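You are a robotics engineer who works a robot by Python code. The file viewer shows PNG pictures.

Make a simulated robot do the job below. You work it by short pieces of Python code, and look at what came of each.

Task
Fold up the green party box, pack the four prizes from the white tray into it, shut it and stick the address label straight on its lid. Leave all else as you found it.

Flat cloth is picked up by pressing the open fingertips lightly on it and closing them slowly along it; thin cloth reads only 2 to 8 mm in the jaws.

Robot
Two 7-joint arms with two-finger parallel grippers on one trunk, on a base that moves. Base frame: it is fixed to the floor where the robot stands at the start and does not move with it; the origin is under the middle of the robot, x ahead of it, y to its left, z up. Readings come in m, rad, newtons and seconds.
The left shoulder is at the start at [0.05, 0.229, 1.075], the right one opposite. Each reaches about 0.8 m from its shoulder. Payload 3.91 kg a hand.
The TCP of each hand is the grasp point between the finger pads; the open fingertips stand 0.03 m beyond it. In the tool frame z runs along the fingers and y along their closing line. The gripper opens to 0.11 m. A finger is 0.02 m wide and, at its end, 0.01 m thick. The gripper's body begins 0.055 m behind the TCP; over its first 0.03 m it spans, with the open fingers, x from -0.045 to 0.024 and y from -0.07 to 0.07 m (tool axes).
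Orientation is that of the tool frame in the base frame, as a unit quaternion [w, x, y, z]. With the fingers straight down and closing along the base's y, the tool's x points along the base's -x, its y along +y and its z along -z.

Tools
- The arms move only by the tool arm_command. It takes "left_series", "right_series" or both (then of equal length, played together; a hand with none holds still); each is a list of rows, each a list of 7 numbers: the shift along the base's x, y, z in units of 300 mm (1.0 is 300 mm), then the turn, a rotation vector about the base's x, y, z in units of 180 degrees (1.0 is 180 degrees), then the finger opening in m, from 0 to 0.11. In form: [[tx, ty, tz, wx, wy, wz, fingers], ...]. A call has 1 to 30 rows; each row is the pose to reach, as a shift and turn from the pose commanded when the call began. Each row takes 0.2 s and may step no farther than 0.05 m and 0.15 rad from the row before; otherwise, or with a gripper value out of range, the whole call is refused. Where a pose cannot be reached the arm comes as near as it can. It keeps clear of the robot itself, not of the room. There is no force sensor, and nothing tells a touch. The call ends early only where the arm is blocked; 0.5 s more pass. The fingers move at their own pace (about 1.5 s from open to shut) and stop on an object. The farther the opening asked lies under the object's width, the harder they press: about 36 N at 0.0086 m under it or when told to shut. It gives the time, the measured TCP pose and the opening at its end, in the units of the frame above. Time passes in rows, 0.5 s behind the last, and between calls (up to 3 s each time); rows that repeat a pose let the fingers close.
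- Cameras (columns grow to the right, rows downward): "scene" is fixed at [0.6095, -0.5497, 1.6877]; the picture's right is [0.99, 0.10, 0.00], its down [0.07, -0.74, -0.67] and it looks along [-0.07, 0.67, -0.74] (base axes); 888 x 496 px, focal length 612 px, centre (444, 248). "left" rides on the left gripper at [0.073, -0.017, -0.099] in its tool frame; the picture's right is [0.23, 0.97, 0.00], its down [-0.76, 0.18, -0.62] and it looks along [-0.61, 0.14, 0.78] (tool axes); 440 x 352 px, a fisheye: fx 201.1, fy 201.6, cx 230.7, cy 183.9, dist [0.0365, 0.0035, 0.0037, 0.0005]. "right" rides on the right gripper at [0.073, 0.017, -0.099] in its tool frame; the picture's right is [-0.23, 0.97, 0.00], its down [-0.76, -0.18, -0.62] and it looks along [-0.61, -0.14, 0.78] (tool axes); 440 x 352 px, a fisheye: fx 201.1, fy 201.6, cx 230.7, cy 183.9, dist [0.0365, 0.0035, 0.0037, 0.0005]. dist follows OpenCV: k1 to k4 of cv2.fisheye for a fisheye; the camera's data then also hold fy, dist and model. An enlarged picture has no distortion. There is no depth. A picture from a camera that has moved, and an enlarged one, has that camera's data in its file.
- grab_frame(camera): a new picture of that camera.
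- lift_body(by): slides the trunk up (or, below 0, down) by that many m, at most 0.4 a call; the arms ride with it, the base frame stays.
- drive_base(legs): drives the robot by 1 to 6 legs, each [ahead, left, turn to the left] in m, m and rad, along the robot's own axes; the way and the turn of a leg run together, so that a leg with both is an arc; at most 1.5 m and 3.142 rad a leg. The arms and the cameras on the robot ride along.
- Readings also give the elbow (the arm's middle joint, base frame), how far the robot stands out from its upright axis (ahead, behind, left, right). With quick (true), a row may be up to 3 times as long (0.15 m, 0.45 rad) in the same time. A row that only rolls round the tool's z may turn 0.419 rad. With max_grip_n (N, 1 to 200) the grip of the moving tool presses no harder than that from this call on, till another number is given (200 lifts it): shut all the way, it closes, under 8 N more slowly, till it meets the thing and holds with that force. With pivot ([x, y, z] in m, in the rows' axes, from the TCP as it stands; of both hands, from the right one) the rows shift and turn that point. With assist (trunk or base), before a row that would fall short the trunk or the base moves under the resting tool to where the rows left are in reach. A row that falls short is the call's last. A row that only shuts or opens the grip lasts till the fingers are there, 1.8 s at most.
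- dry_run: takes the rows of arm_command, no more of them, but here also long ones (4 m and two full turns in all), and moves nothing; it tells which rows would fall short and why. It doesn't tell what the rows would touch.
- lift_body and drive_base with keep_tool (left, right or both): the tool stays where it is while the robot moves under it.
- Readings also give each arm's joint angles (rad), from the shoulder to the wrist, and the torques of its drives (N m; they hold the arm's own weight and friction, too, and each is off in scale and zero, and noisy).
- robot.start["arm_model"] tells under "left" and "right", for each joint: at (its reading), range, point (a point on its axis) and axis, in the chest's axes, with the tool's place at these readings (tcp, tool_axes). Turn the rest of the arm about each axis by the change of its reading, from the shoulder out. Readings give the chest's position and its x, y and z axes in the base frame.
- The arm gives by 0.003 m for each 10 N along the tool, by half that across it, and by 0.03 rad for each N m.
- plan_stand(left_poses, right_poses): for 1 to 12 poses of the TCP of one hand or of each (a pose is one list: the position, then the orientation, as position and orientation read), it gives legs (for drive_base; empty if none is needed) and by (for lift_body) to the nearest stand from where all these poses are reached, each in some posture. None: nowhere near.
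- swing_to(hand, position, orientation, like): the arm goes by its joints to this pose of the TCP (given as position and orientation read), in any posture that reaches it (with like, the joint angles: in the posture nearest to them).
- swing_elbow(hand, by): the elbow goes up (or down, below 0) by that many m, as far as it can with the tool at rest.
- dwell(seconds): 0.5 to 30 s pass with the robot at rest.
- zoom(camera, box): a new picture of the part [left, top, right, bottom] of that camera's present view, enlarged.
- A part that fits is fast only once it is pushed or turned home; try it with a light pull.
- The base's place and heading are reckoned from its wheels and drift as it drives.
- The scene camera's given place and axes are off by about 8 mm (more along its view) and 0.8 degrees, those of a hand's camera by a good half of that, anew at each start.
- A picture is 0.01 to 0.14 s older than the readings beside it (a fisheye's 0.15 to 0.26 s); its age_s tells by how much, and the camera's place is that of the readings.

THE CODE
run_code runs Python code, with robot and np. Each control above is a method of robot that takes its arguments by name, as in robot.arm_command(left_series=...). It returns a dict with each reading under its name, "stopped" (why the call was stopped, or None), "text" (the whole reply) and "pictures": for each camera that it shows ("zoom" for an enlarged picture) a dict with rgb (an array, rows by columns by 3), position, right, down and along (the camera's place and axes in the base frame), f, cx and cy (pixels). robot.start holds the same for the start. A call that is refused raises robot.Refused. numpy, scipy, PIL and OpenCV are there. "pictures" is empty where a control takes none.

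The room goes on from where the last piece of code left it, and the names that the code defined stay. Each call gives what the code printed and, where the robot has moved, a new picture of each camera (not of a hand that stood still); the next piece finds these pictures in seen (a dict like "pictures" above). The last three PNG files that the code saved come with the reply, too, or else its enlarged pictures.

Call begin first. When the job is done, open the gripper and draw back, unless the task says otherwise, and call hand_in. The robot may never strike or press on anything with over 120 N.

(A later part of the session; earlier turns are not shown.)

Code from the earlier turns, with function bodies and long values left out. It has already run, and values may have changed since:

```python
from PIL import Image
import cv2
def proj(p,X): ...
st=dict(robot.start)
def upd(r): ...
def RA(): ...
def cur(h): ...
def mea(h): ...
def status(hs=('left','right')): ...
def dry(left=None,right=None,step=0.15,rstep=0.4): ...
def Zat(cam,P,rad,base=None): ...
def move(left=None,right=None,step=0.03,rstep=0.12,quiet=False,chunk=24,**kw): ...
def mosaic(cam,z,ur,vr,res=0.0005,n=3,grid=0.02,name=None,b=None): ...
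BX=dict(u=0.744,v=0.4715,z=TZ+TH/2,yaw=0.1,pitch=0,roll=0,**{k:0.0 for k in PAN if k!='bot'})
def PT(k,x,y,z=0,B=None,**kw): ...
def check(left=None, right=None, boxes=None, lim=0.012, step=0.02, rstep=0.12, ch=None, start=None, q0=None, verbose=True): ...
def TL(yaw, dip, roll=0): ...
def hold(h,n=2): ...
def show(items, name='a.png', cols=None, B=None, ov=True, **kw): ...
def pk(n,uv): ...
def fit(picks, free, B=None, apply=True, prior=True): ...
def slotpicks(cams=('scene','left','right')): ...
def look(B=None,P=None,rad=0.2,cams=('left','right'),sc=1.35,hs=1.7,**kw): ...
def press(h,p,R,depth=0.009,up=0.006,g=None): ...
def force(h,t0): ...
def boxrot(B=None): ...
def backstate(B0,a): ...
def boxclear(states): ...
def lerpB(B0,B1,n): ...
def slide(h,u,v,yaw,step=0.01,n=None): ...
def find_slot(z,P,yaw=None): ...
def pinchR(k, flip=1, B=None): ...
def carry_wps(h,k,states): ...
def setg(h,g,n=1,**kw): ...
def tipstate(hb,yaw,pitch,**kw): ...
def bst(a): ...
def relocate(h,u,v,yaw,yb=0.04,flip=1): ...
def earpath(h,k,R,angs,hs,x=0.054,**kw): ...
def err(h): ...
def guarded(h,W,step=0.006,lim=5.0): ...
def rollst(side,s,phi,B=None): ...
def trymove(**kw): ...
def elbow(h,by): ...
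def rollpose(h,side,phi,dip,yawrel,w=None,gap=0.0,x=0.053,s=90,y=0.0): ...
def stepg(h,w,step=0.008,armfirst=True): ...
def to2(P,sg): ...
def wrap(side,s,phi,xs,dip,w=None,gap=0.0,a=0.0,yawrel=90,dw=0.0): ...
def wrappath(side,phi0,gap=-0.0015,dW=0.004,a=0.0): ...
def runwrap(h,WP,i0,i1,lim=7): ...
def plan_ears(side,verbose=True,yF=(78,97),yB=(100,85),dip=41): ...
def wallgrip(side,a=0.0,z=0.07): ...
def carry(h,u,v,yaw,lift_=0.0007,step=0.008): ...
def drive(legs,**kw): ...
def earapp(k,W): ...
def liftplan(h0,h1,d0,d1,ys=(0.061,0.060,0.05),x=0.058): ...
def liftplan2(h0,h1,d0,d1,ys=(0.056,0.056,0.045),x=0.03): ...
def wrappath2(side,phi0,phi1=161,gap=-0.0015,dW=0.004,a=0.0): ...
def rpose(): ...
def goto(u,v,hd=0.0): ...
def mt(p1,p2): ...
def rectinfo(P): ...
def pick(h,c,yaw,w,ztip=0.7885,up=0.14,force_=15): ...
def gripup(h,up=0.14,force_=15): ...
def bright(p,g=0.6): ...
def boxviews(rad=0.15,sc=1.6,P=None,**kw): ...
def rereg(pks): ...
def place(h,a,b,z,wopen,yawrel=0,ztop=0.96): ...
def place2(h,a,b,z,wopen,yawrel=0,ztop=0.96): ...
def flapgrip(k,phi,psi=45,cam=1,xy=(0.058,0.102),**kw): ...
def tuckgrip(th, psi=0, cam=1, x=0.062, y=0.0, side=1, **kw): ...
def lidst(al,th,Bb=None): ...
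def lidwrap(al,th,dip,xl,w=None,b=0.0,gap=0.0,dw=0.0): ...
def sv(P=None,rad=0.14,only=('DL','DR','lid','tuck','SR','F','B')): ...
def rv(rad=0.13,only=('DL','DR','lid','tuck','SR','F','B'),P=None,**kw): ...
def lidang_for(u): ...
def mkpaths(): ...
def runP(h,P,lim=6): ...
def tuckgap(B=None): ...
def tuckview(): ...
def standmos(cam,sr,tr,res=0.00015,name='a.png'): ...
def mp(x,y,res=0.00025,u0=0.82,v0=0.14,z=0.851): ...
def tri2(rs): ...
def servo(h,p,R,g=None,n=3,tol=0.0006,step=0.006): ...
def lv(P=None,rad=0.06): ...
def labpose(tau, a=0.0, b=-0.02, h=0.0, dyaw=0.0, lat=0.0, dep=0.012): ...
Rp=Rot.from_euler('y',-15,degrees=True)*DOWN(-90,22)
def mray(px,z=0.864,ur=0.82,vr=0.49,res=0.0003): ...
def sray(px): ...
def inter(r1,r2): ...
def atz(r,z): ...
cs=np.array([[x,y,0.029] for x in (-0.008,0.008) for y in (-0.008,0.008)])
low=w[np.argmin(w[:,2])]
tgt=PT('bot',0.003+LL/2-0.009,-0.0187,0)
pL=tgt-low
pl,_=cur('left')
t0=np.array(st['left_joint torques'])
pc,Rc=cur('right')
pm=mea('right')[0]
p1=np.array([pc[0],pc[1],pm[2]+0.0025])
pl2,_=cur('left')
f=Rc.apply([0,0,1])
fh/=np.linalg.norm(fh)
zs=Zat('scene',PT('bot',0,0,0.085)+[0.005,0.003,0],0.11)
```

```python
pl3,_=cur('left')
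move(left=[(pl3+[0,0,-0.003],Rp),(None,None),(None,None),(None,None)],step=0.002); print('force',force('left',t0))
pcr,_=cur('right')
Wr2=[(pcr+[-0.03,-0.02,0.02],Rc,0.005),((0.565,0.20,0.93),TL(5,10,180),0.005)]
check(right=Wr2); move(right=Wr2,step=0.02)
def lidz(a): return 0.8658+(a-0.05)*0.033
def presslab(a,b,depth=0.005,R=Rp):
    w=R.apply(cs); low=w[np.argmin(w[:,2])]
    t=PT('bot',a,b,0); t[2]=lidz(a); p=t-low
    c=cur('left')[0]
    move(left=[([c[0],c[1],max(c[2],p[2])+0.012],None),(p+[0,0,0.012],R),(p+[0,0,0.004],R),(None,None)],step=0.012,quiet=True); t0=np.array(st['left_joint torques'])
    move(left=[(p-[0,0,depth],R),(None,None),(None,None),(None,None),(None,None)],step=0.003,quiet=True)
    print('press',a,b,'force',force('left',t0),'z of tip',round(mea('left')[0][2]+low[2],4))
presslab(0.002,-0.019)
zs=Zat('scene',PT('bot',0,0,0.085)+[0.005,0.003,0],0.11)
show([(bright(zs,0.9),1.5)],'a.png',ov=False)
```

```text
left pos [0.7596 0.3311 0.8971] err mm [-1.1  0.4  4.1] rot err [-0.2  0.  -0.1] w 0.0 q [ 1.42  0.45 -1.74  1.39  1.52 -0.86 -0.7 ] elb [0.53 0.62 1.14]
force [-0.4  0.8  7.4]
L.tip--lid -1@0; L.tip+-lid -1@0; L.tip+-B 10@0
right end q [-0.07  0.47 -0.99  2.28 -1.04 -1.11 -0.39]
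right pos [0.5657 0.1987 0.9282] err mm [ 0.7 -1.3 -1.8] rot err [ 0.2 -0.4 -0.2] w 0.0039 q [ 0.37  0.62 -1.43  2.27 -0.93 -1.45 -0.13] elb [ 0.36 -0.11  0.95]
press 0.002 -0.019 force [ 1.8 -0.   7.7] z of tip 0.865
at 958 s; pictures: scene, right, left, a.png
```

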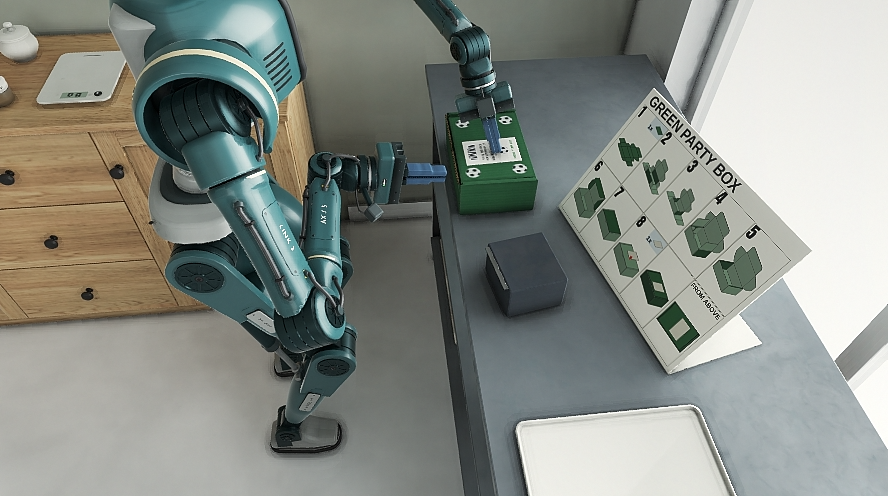

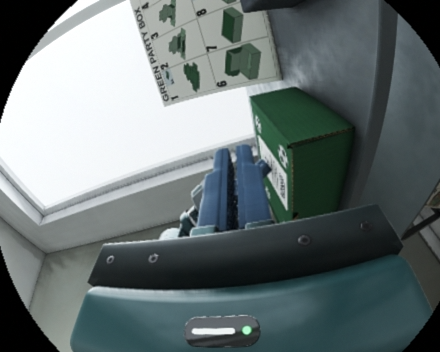

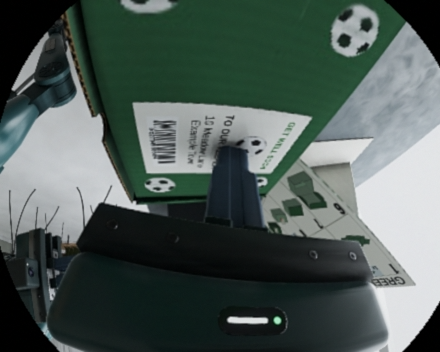

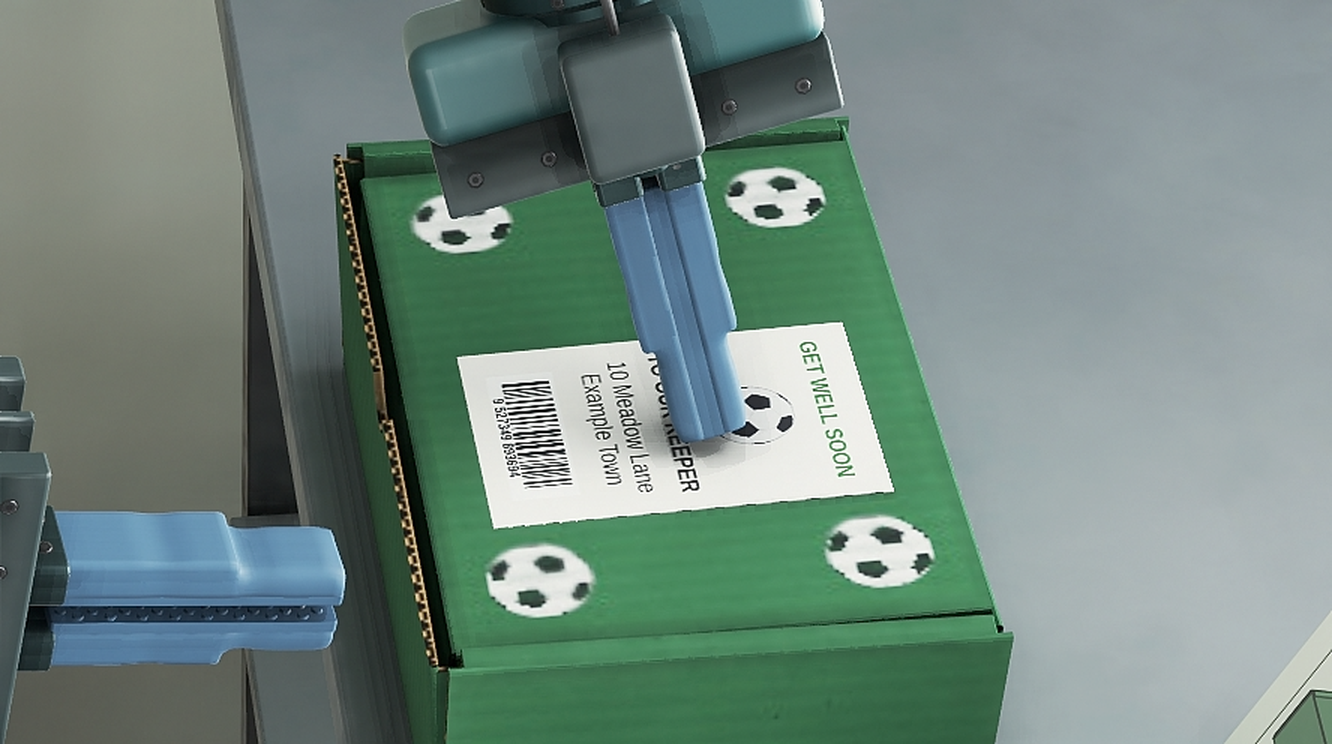

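```python
for a,b in [(0.047,-0.044),(0.047,0.008),(-0.043,0.008),(-0.043,-0.044),(0.002,-0.019)]:
    presslab(a,b,depth=0.006)
c=cur('left')[0]; move(left=[(c+[0,0,0.02],Rp),(None,None)],step=0.01)
zs=Zat('scene',PT('bot',0,0,0.085)+[0.005,0.003,0],0.11)
show([(bright(zs,0.9),1.5)],'a.png',ov=False)
```

```text
press 0.047 -0.044 force [-4.7  3.6 13. ] z of tip 0.8656
press 0.047 0.008 force [-2.9  2.3 10.2] z of tip 0.8666
press -0.043 0.008 force [2.3 0.7 6.4] z of tip 0.8626
press -0.043 -0.044 force [-0.2  0.4  8.2] z of tip 0.8623
press 0.002 -0.019 force [-1.   0.5  9.8] z of tip 0.8648
left pos [0.7151 0.3318 0.9092] err mm [1.  0.8 0. ] rot err [-0.1  0.3 -0.1] w 0.0 q [ 1.46  0.54 -1.78  1.63  1.41 -0.85 -0.5 ] elb [0.52 0.65 1.16]
at 978 s; pictures: scene, left, a.png
```

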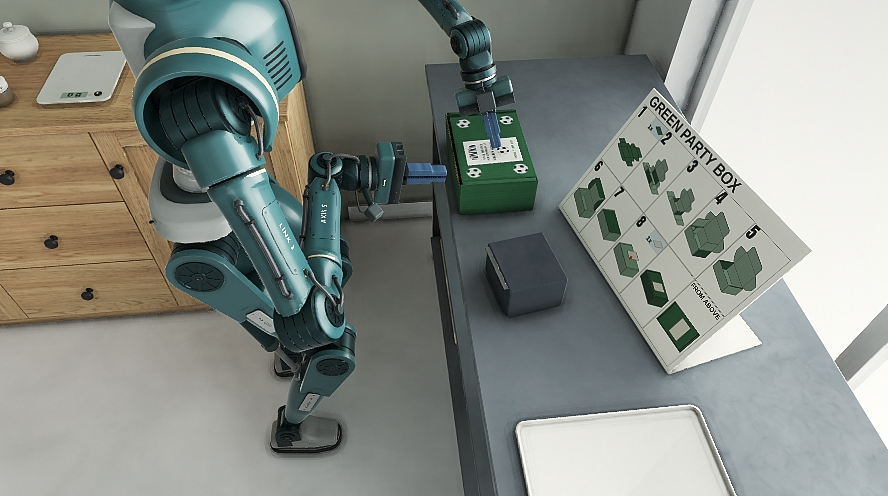

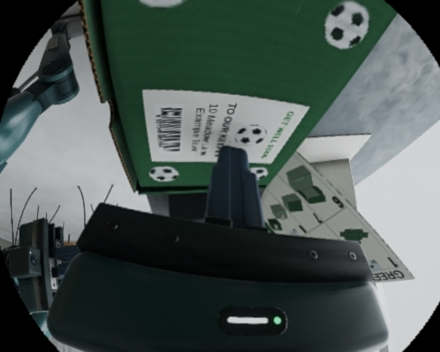

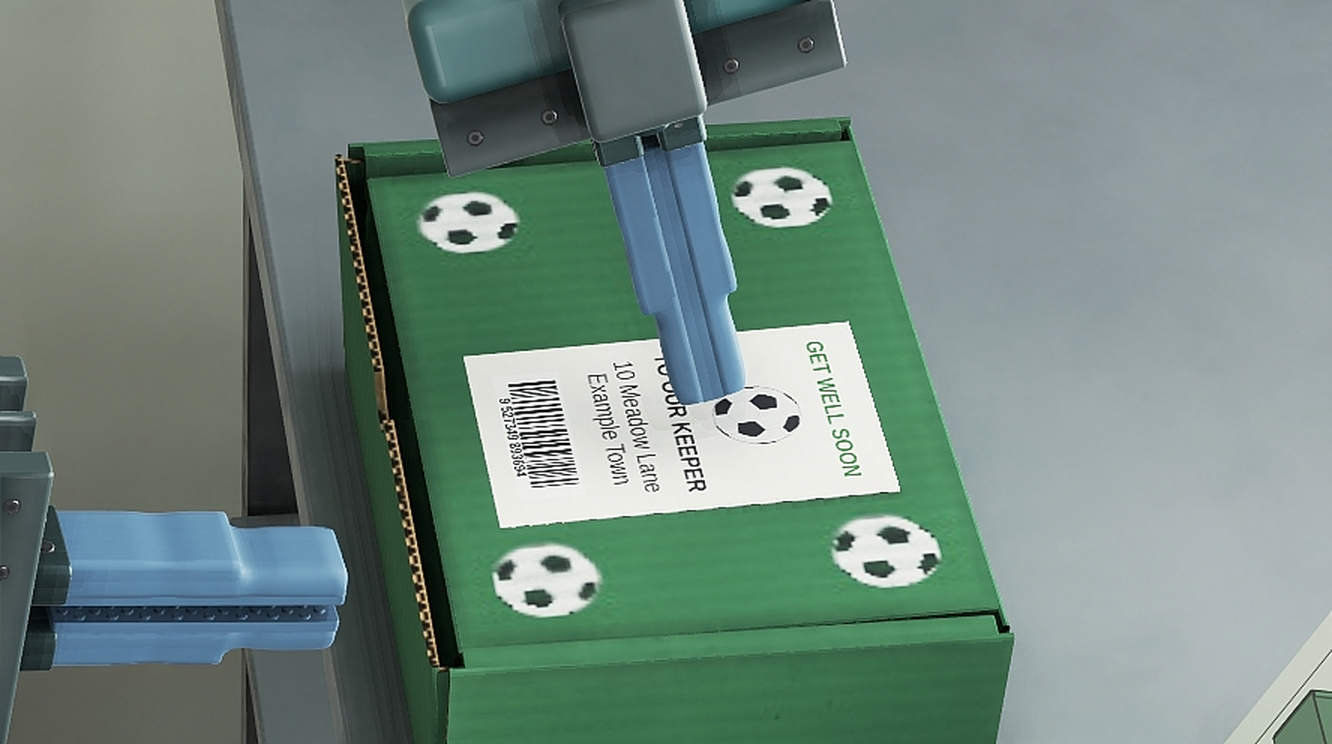

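```python
Wl=[(cur('left')[0]+[0,0.01,0.04],Rp,0.0),((0.70,0.44,0.98),Rp,0.11),(None,None,0.11),(None,None,0.11)]
check(left=Wl); move(left=Wl,step=0.02); hold('left',3)
mosaic('left',0.8655,(0.61,0.81),(0.21,0.48),res=0.00025,name='b.png')
zs=Zat('scene',PT('bot',0,0,0.06)+[0.005,0.003,0],0.13)
show([(bright(zs,0.8),2.0)],'a.png',ov=False)
show([(bright(Zat('right',PT('bot',0,-0.12,0.045),0.1),0.6),2.4)],'c.png',ov=False)
```

```text
clear
left end q [ 1.27  0.87 -1.32  1.81  1.44 -1.18 -0.73]
left pos [0.6988 0.4394 0.9789] err mm [-1.2 -0.6 -1.1] rot err [-0.2 -0.1 -0.1] w 0.11 q [ 1.55  0.89 -1.68  1.81  1.57 -0.99 -0.72] elb [0.46 0.73 1.18]
left pos [0.6988 0.4394 0.9789] err mm [-1.2 -0.6 -1.1] rot err [-0.2 -0.1 -0. ] w 0.11 q [ 1.55  0.89 -1.68  1.81  1.57 -0.99 -0.72] elb [0.46 0.73 1.18]
at 981 s; pictures: scene, left, b.png, a.png, c.png
```

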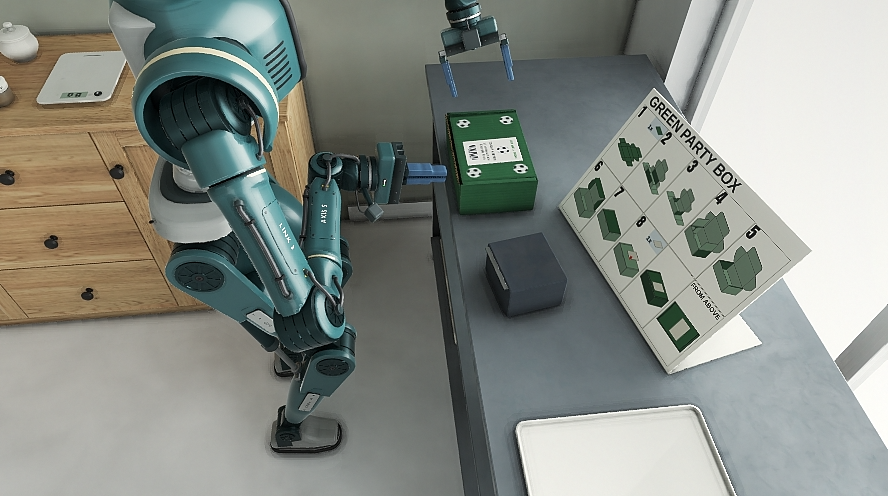

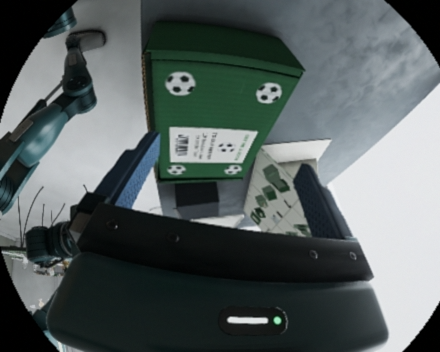

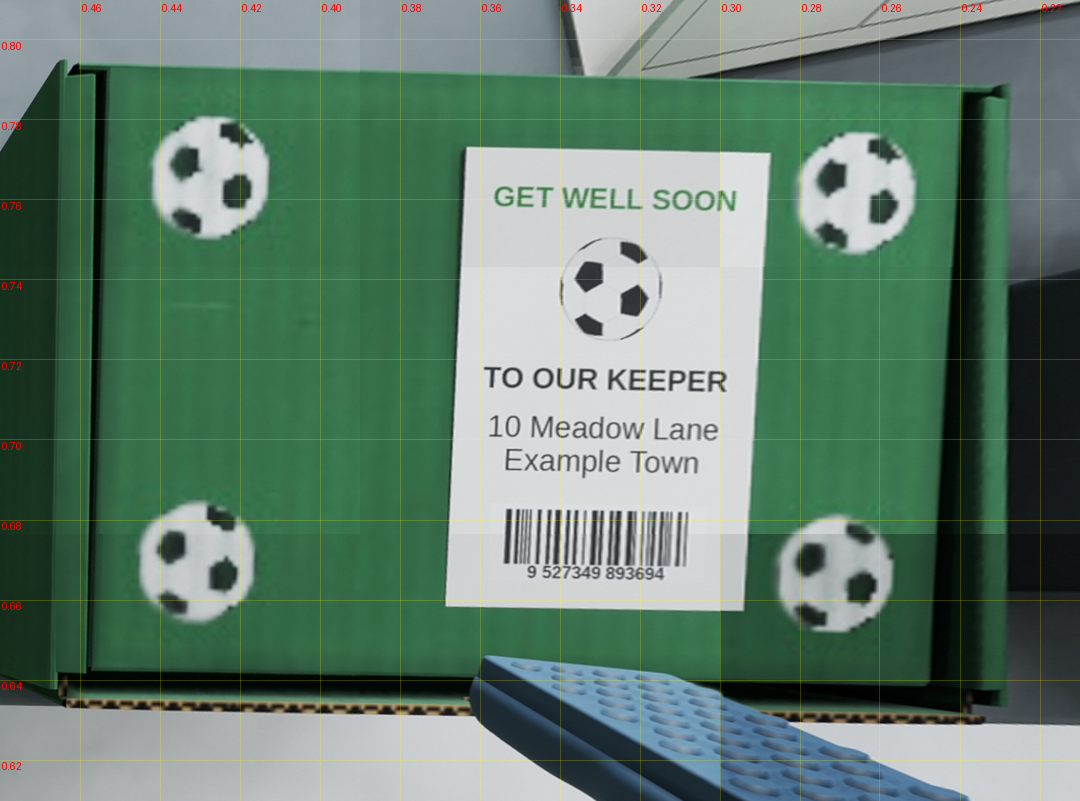

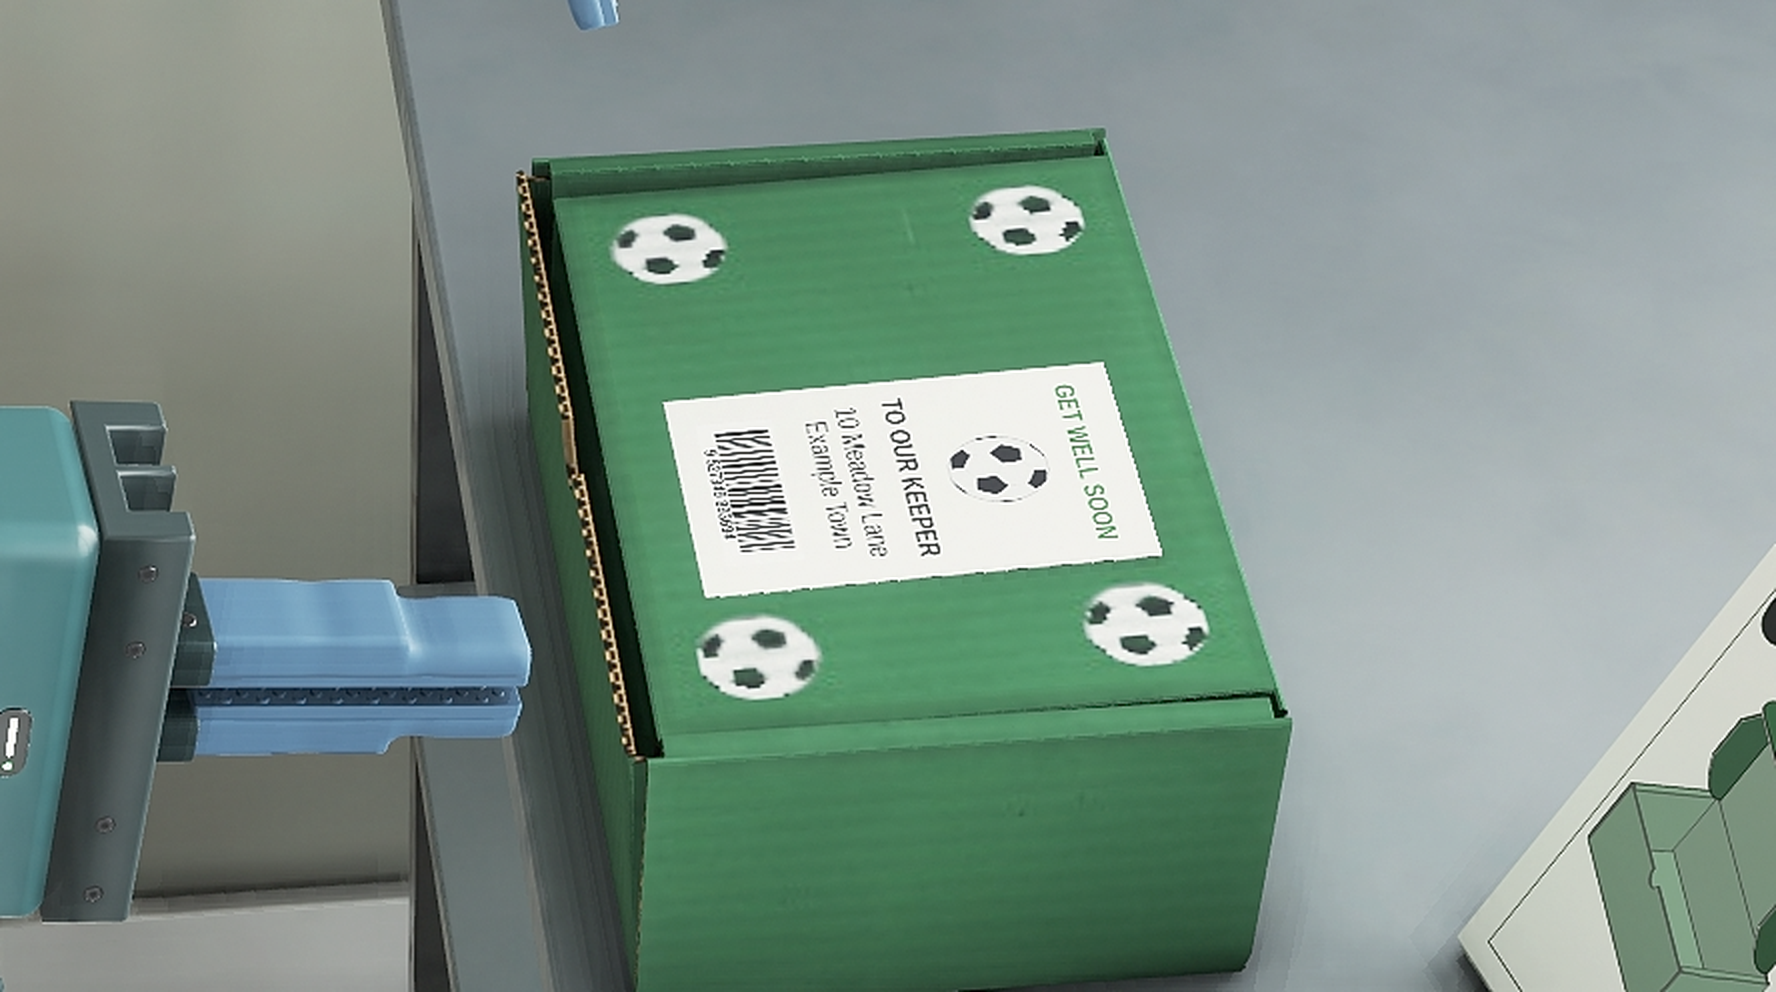

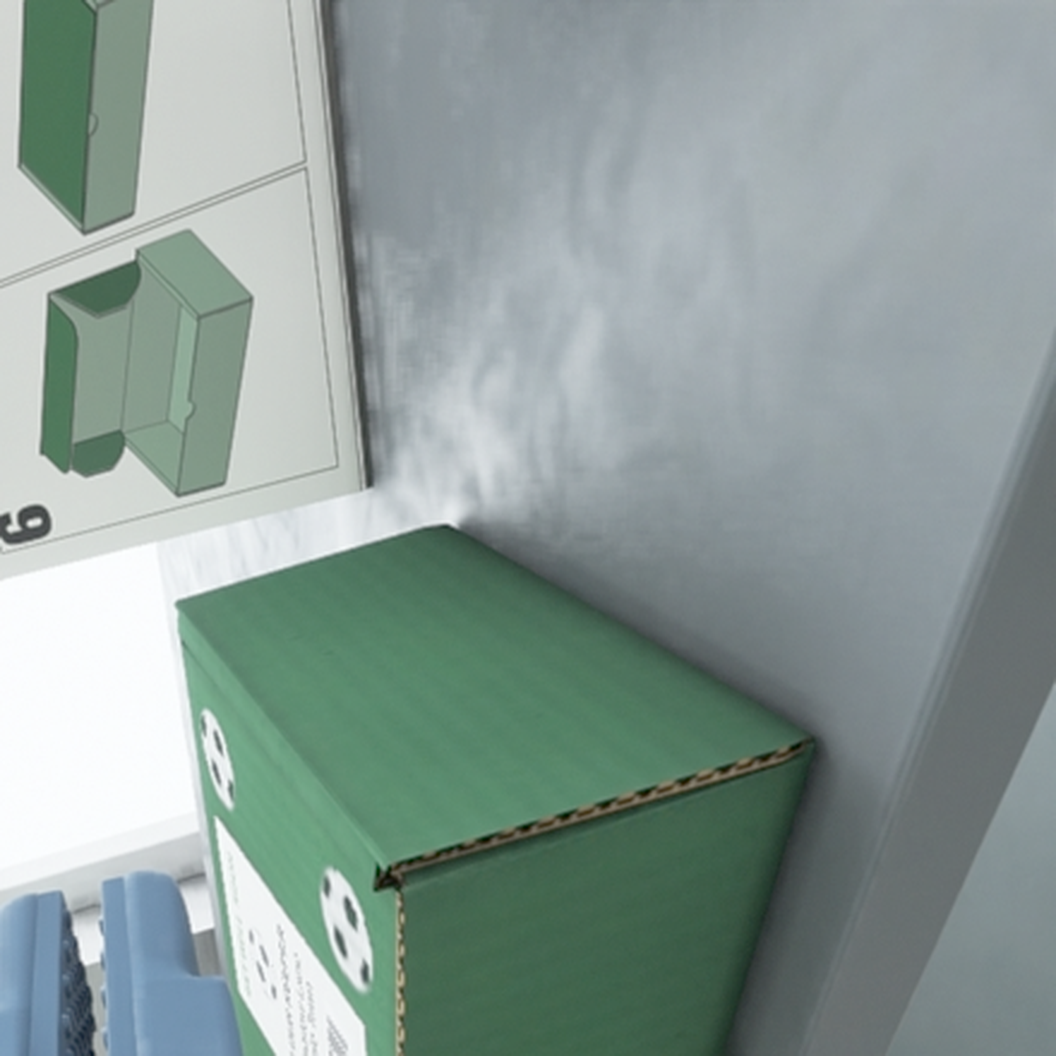

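```python
Rb=TL(0,14,180); fb=Rb.apply([0,0,1])
tipz=0.835
def brace(u): return np.array([u,0.346,tipz])-fb*0.03
Wr=[((0.55,0.28,0.90),TL(2,12,180),0.0),(brace(0.605),Rb,0.0),(brace(0.622),Rb,0.0)]
check(right=Wr+[(brace(0.646),Rb,0.0)])
dry(right=Wr+[(brace(0.646),Rb,0.0)])
```

```text
R.tip--F -1@3; R.tip+-F -1@3; R.tip+-tuck -1@3; R.tip--tuck -1@3; R.fin--F 9@3
right end q [ 0.15 -0.02 -1.13  1.56 -1.15 -1.19 -0.18]
every row is in reach
at 981 s; pictures: scene
```

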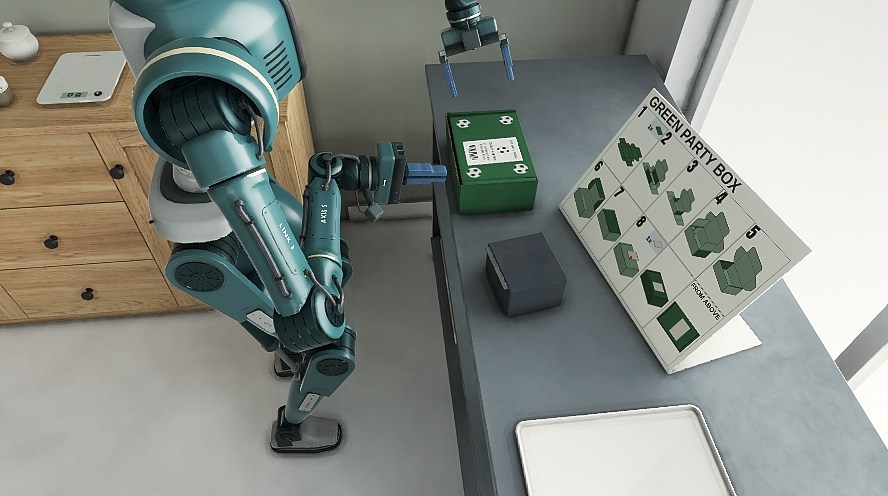

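```python
move(right=Wr,step=0.015)
ok=guarded('right',[(brace(u),Rb,0.0) for u in (0.629,0.635,0.641,0.646)],step=0.003,lim=6)
status(['right'])
mosaic('left',0.8655,(0.62,0.82),(0.21,0.48),res=0.00025,name='b.png')
zs=Zat('scene',PT('bot',0,0,0.06)+[0.005,0.003,0],0.13)
show([(bright(zs,0.8),2.0)],'a.png',ov=False)
```

```text
right pos [0.5949 0.3454 0.8435] err mm [ 2.  -0.6  1.2] rot err [-0.   0.1 -0.2] w 0.0 q [ 0.36  0.06 -1.44  1.61 -0.95 -1.47 -0.06] elb [0.37 0.05 0.9 ]
2.7 1.5 3.1 0.8 
right pos [0.6165 0.3464 0.8428] err mm [-0.4  0.4  0.5] rot err [-0.   0.1 -0.2] w 0.0 q [ 0.39  0.05 -1.4   1.57 -0.92 -1.42 -0.05] elb [0.37 0.05 0.9 ]
at 989 s; pictures: scene, right, b.png, a.png
```

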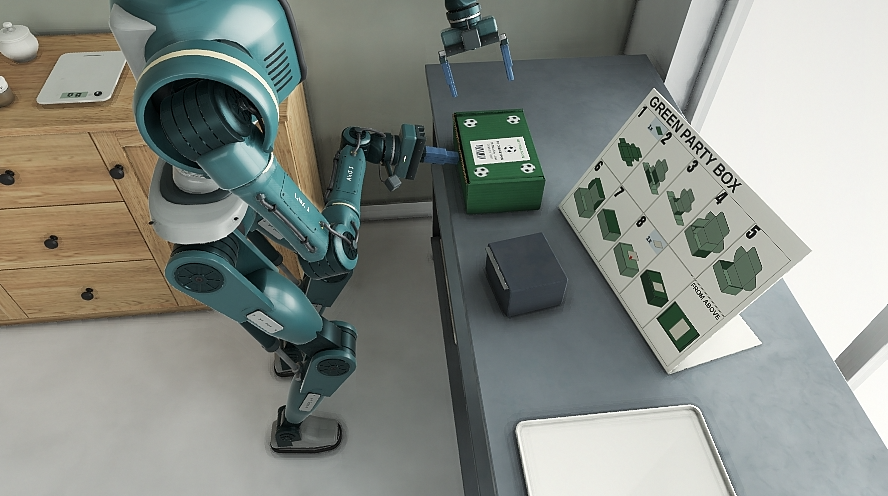

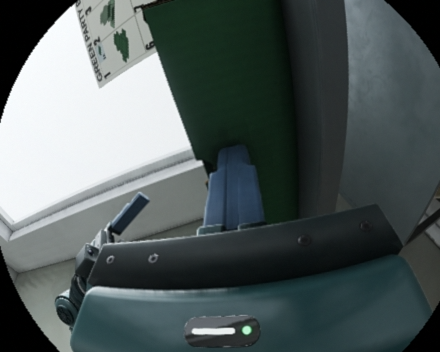

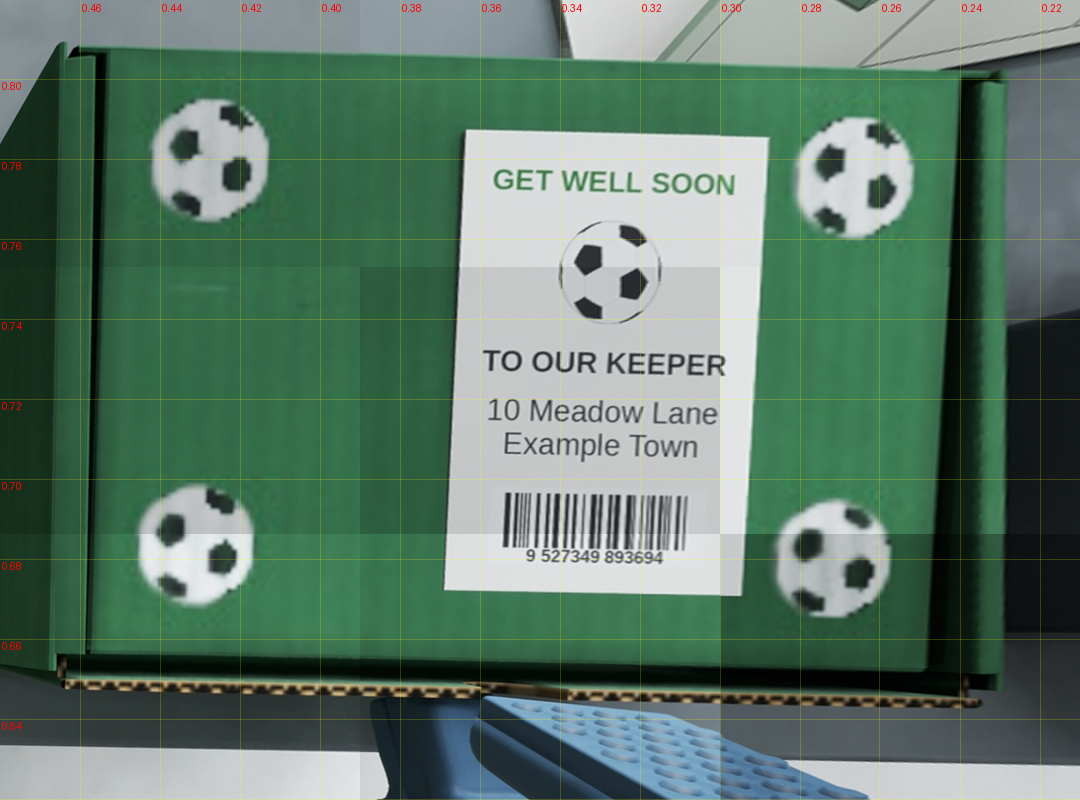

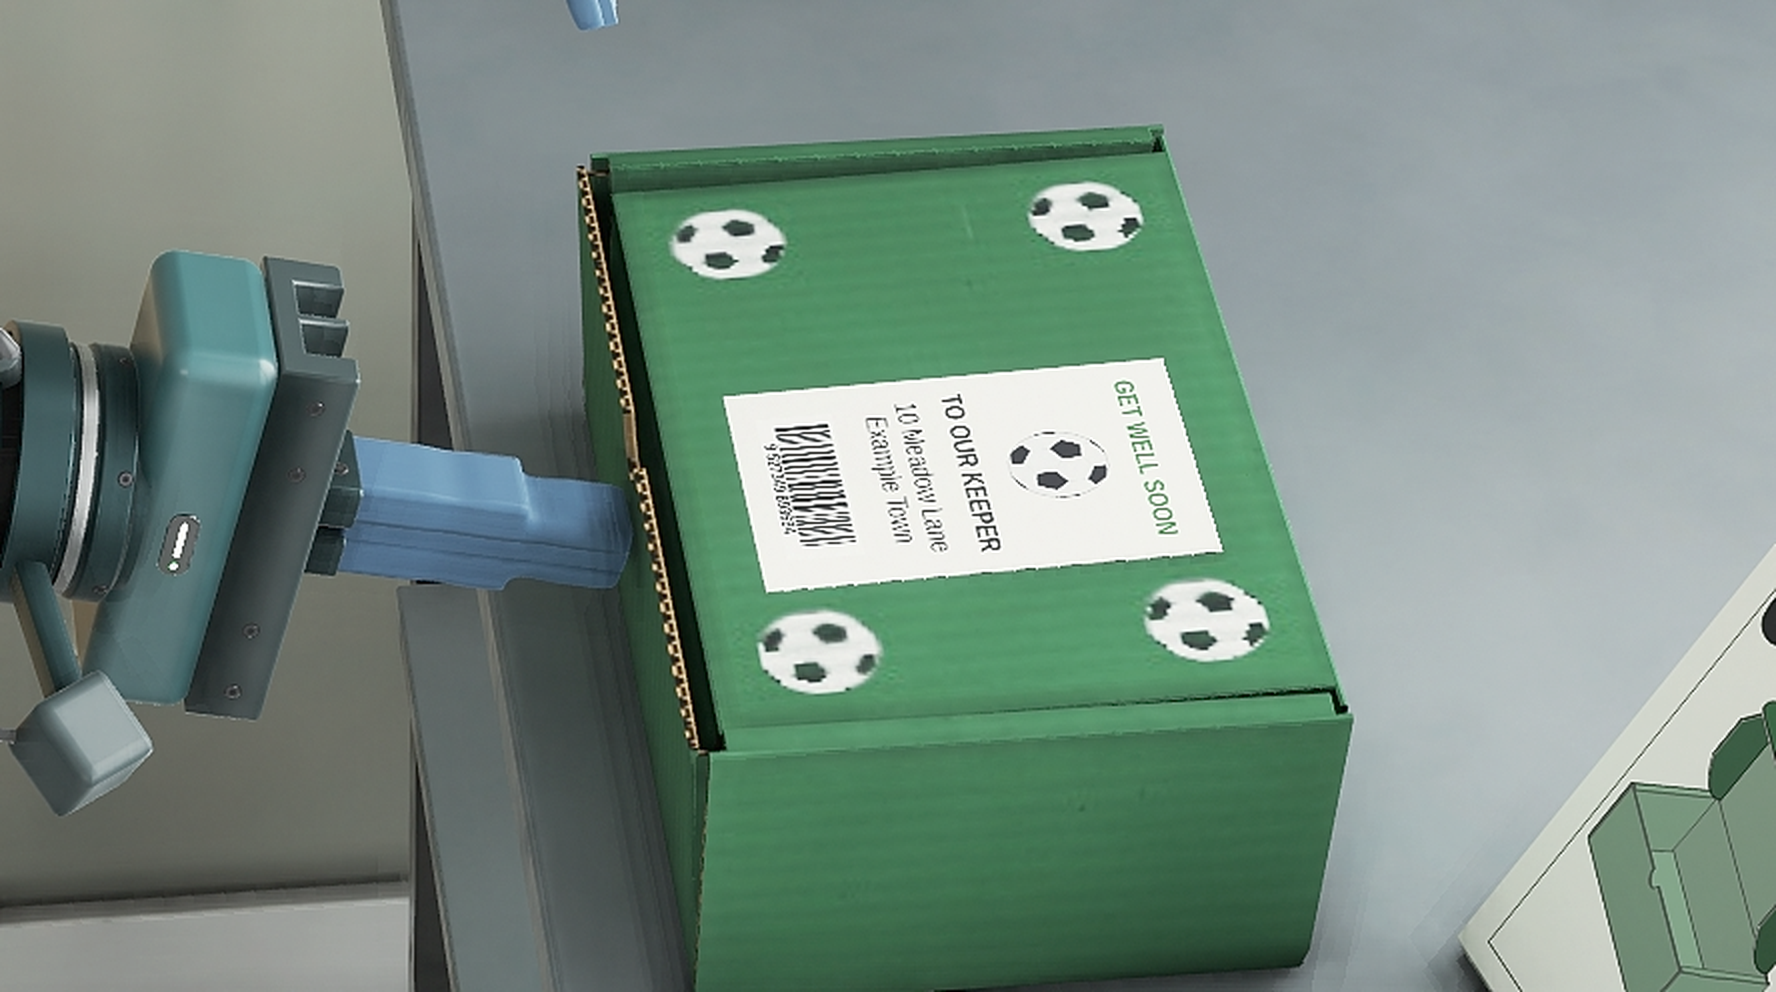

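```python
BX.update(u=0.7267,v=0.3468,yaw=-1.2)
def lidz(a): return 0.8650+a*0.04
t=PT('bot',0.025,-0.015,0); t[2]=lidz(0.025); p=t-low
Wl=[((0.72,0.43,0.975),Rp,0.0),(p+[0,0.02,0.04],Rp,0.0),(p+[0,0,0.006],Rp,0.0),(None,None,0.0)]
check(left=Wl); move(left=Wl,step=0.02); t0=np.array(st['left_joint torques'])
move(left=[(p+[0,0,-0.0025],Rp),(None,None)],step=0.002); print('force',force('left',t0))
za=Zat('scene',PT('bot',0,0,0.085)+[0.005,0.003,0],0.11)
move(left=[(p+[-0.010,0,-0.003],Rp),(None,None)],step=0.002); print('force',force('left',t0))
zb=Zat('scene',PT('bot',0,0,0.085)+[0.005,0.003,0],0.11)
status()
show([(bright(za,0.9),1.5)],'a.png',ov=False); show([(bright(zb,0.9),1.5)],'b.png',ov=False)
```

```text
R.tip--F -1@0; R.tip+-F 1@0; R.tip--tuck 4@0; L.tip--lid 6@2; R.tip+-tuck 6@0; L.tip+-lid 8@2
left end q [ 1.19  0.49 -1.37  1.46  1.27 -1.08 -0.7 ]
left pos [0.7537 0.3337 0.9016] err mm [ 2.3 -1.1 -1.3] rot err [-0.1  0.3 -0.1] w 0.0002 q [ 1.44  0.47 -1.76  1.43  1.52 -0.85 -0.67] elb [0.53 0.63 1.15]
left pos [0.7521 0.3339 0.8967] err mm [ 0.7 -0.8  2.3] rot err [-0.2  0.1 -0.1] w 0.0002 q [ 1.43  0.48 -1.76  1.44  1.5  -0.84 -0.66] elb [0.53 0.63 1.15]
force [ 2.2 -0.5  3.8]
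left pos [0.7449 0.3352 0.8962] err mm [3.6 0.5 2.3] rot err [-0.3 -0.3  0. ] w 0.0002 q [ 1.43  0.5  -1.77  1.48  1.47 -0.83 -0.63] elb [0.52 0.64 1.15]
force [ 3.4 -1.5  5.2]
left pos [0.7449 0.3352 0.8962] err mm [3.6 0.5 2.3] rot err [-0.3 -0.3  0. ] w 0.0002 q [ 1.43  0.5  -1.77  1.48  1.47 -0.83 -0.63] elb [0.52 0.64 1.15]
right pos [0.6164 0.3464 0.8428] err mm [-0.5  0.4  0.5] rot err [-0.   0.1 -0.2] w 0.0 q [ 0.39  0.05 -1.41  1.56 -0.93 -1.42 -0.04] elb [0.37 0.05 0.9 ]
at 994 s; pictures: scene, left, a.png, b.png
```

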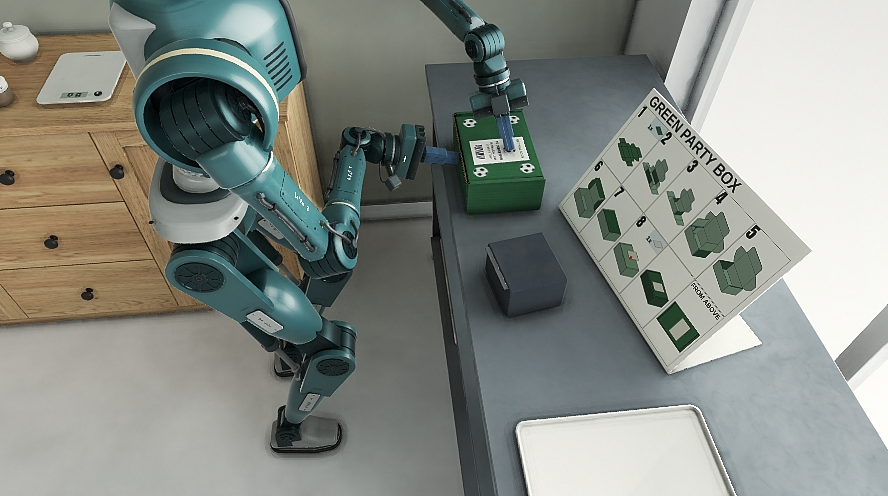

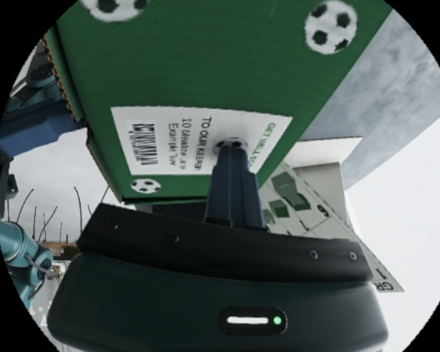

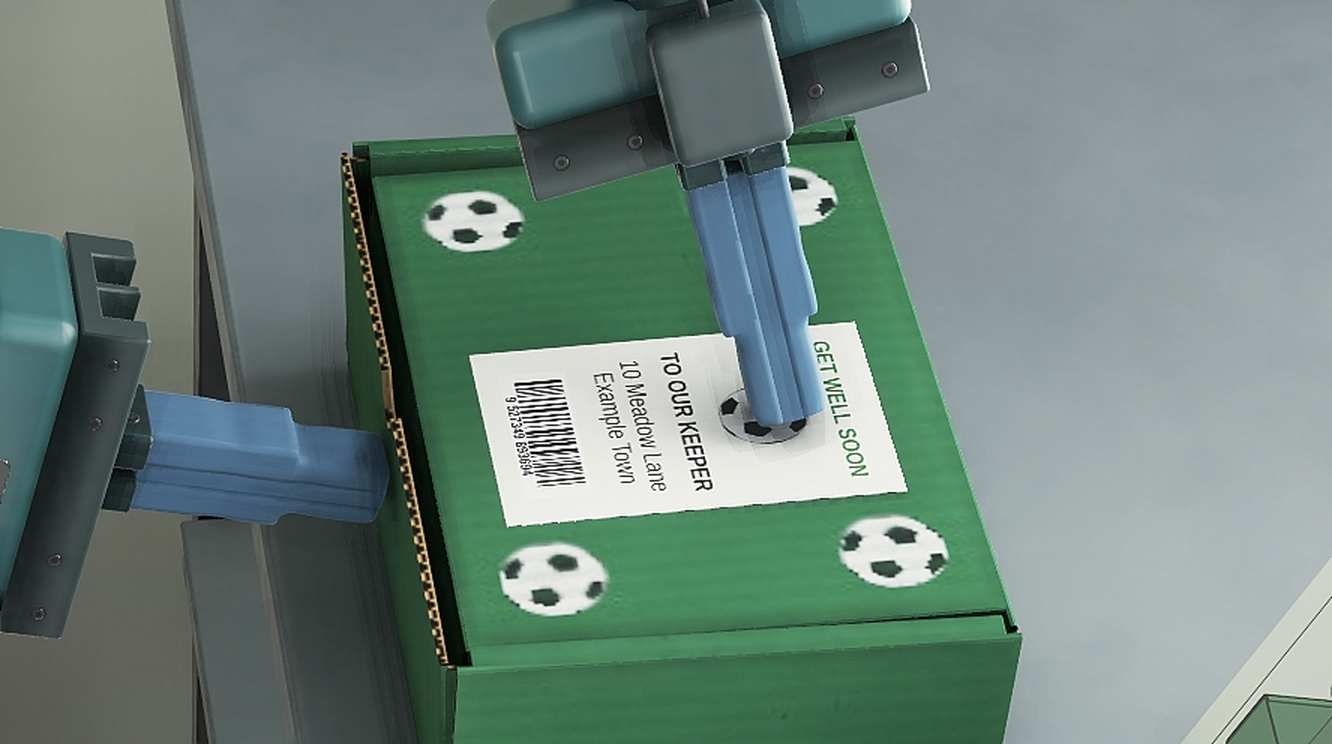

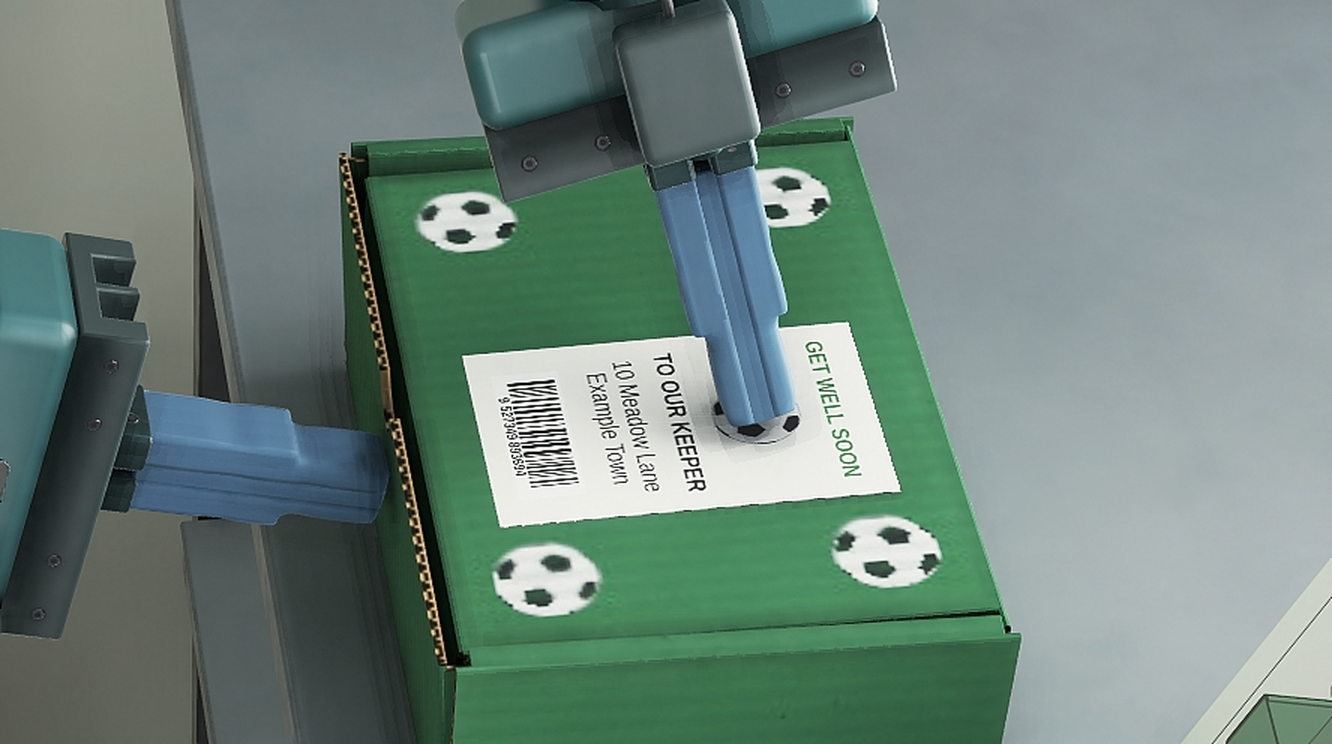

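```python
t=PT('bot',-0.045,-0.015,0); t[2]=lidz(-0.045); p2=t-low
move(left=[(p2+[0,0,-0.003],Rp),(None,None)],step=0.005); print('force',force('left',t0))
pm=mea('left')[0]
move(left=[(pm+[0,0,0.015],Rp),(pm+[0,0.02,0.05],Rp)],step=0.006)
move(right=[(brace(0.62),Rb,0.0),(brace(0.585),Rb,0.0)],step=0.01)
Wl=[((0.70,0.44,0.98),Rp,0.11),(None,None,0.11),(None,None,0.11)]
Wr=[((0.53,0.22,0.90),TL(2,14,180),0.11),((0.50,0.10,0.93),TL(4,14,180),0.11),(None,None,0.11)]
check(left=Wl,right=Wr); move(left=Wl,right=Wr,step=0.02)
robot.dwell(seconds=5)
mosaic('left',0.8655,(0.62,0.82),(0.21,0.48),res=0.00025,name='b.png')
zs=Zat('scene',PT('bot',0,0,0.05)+[0.005,0.003,0],0.14)
show([(bright(zs,0.8),2.0)],'a.png',ov=False)
```

```text
left pos [0.684  0.3366 0.8947] err mm [2.6 0.4 3.6] rot err [-0.1 -0.4  0.2] w 0.0002 q [ 1.46  0.59 -1.83  1.76  1.29 -0.83 -0.38] elb [0.51 0.67 1.16]
force [4.5 0.4 6.4]
left pos [0.6862 0.3575 0.9444] err mm [ 2.3  0.9 -0.3] rot err [ 0.1  0.2 -0. ] w 0.0002 q [ 1.54  0.67 -1.77  1.82  1.41 -0.92 -0.45] elb [0.5  0.69 1.18]
right pos [0.5574 0.3462 0.8426] err mm [1.6 0.2 0.3] rot err [-0.   0.1 -0.2] w 0.0 q [ 0.31  0.07 -1.49  1.66 -1.01 -1.53 -0.06] elb [0.35 0.05 0.89]
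H.- 33@0
left end q [ 1.26  0.86 -1.29  1.81  1.44 -1.2  -0.74]
right end q [-0.31  0.93 -0.93  2.51 -1.1  -1.15 -0.1 ]
["right hand out of reach, approached as far as the arm can: row 10 (row 10: the arm would meet the robot's body; short by 0.017 m and 0.0 rad)"]
STOPPED None
left pos [0.6992 0.4409 0.9792] err mm [-0.8  0.9 -0.8] rot err [0.2 0.1 0. ] w 0.1101 q [ 1.59  0.89 -1.72  1.81  1.6  -0.98 -0.72] elb [0.46 0.74 1.19]
right pos [0.5269 0.2011 0.9078] err mm [ 26.9 101.1 -22.2] rot err [ 0.1  0.2 -1.4] w 0.11 q [ 0.31  0.58 -1.52  2.28 -0.98 -1.57 -0.13] elb [ 0.34 -0.11  0.93]
Traceback (most recent call last):
  File "code215", line 8, in <module>
    check(left=Wl,right=Wr); move(left=Wl,right=Wr,step=0.02)
                             ~~~~^^^^^^^^^^^^^^^^^^^^^^^^^^^^
  File "code13", line 18, in move
    raise RuntimeError('stopped')
RuntimeError: stopped
at 1004 s; pictures: scene, right, left
```

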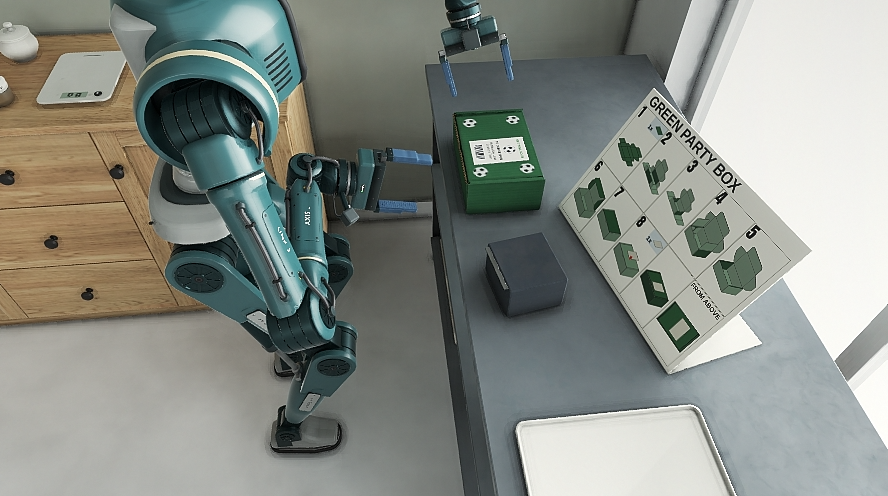

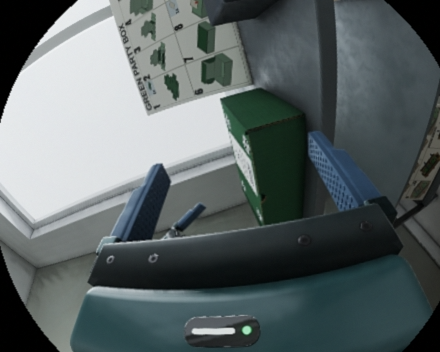

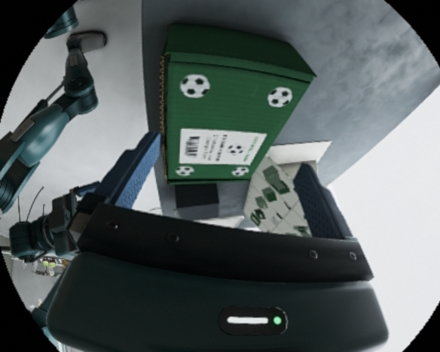

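```python
r=robot.dwell(seconds=8); upd(r)
mosaic('left',0.8655,(0.62,0.82),(0.21,0.48),res=0.00025,name='b.png')
zs=Zat('scene',PT('bot',0,0,0.05)+[0.005,0.003,0],0.14)
show([(bright(zs,0.8),2.0)],'a.png',ov=False)
# measure the label against the lid's footballs in the scene picture
im=zs['rgb'].astype(np.uint8); g=im.min(2)
us=np.arange(0.83,0.63,-0.00025); vs=np.arange(0.48,0.21,-0.00025); U,V_=np.meshgrid(us,vs,indexing='ij')
Xs=np.stack([U,V_,0.8635+(U-0.731)*0.035],-1); uv=proj(zs,Xs).astype(np.float32)
top=cv2.remap(im,uv[...,0],uv[...,1],cv2.INTER_CUBIC); Image.fromarray(top).save('c.png')
m=((top.min(2)>165)&((top.max(2).astype(int)-top.min(2))<30)).astype(np.uint8)
m=cv2.morphologyEx(m,cv2.MORPH_CLOSE,np.ones((5,5),np.uint8))
cs_,_=cv2.findContours(m,cv2.RETR_EXTERNAL,cv2.CHAIN_APPROX_NONE)
for c_ in cs_:
    if cv2.contourArea(c_)>3000:
        (x,y),(w_,h_),ang=cv2.minAreaRect(c_); (cx,cy),rr=cv2.minEnclosingCircle(c_)
        print('rect u,v',round(0.83-y*0.00025,4),round(0.48-x*0.00025,4),'size',round(w_*0.25,1),round(h_*0.25,1),'ang',round(ang,2),'circle',round(0.83-cy*0.00025,4),round(0.48-cx*0.00025,4))
```

```text
rect u,v 0.6832 0.2699 size 29.7 28.0 ang 27.3 circle 0.6833 0.2698
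rect u,v 0.6851 0.4321 size 29.3 27.6 ang 27.41 circle 0.6851 0.432
rect u,v 0.7316 0.3308 size 77.1 114.9 ang 0.39 circle 0.7315 0.331
rect u,v 0.7791 0.2677 size 29.2 29.0 ang 90.0 circle 0.7791 0.268
rect u,v 0.7809 0.43 size 29.2 28.5 ang 90.0 circle 0.7807 0.43
at 1012 s; pictures: scene, b.png, a.png, c.png
```

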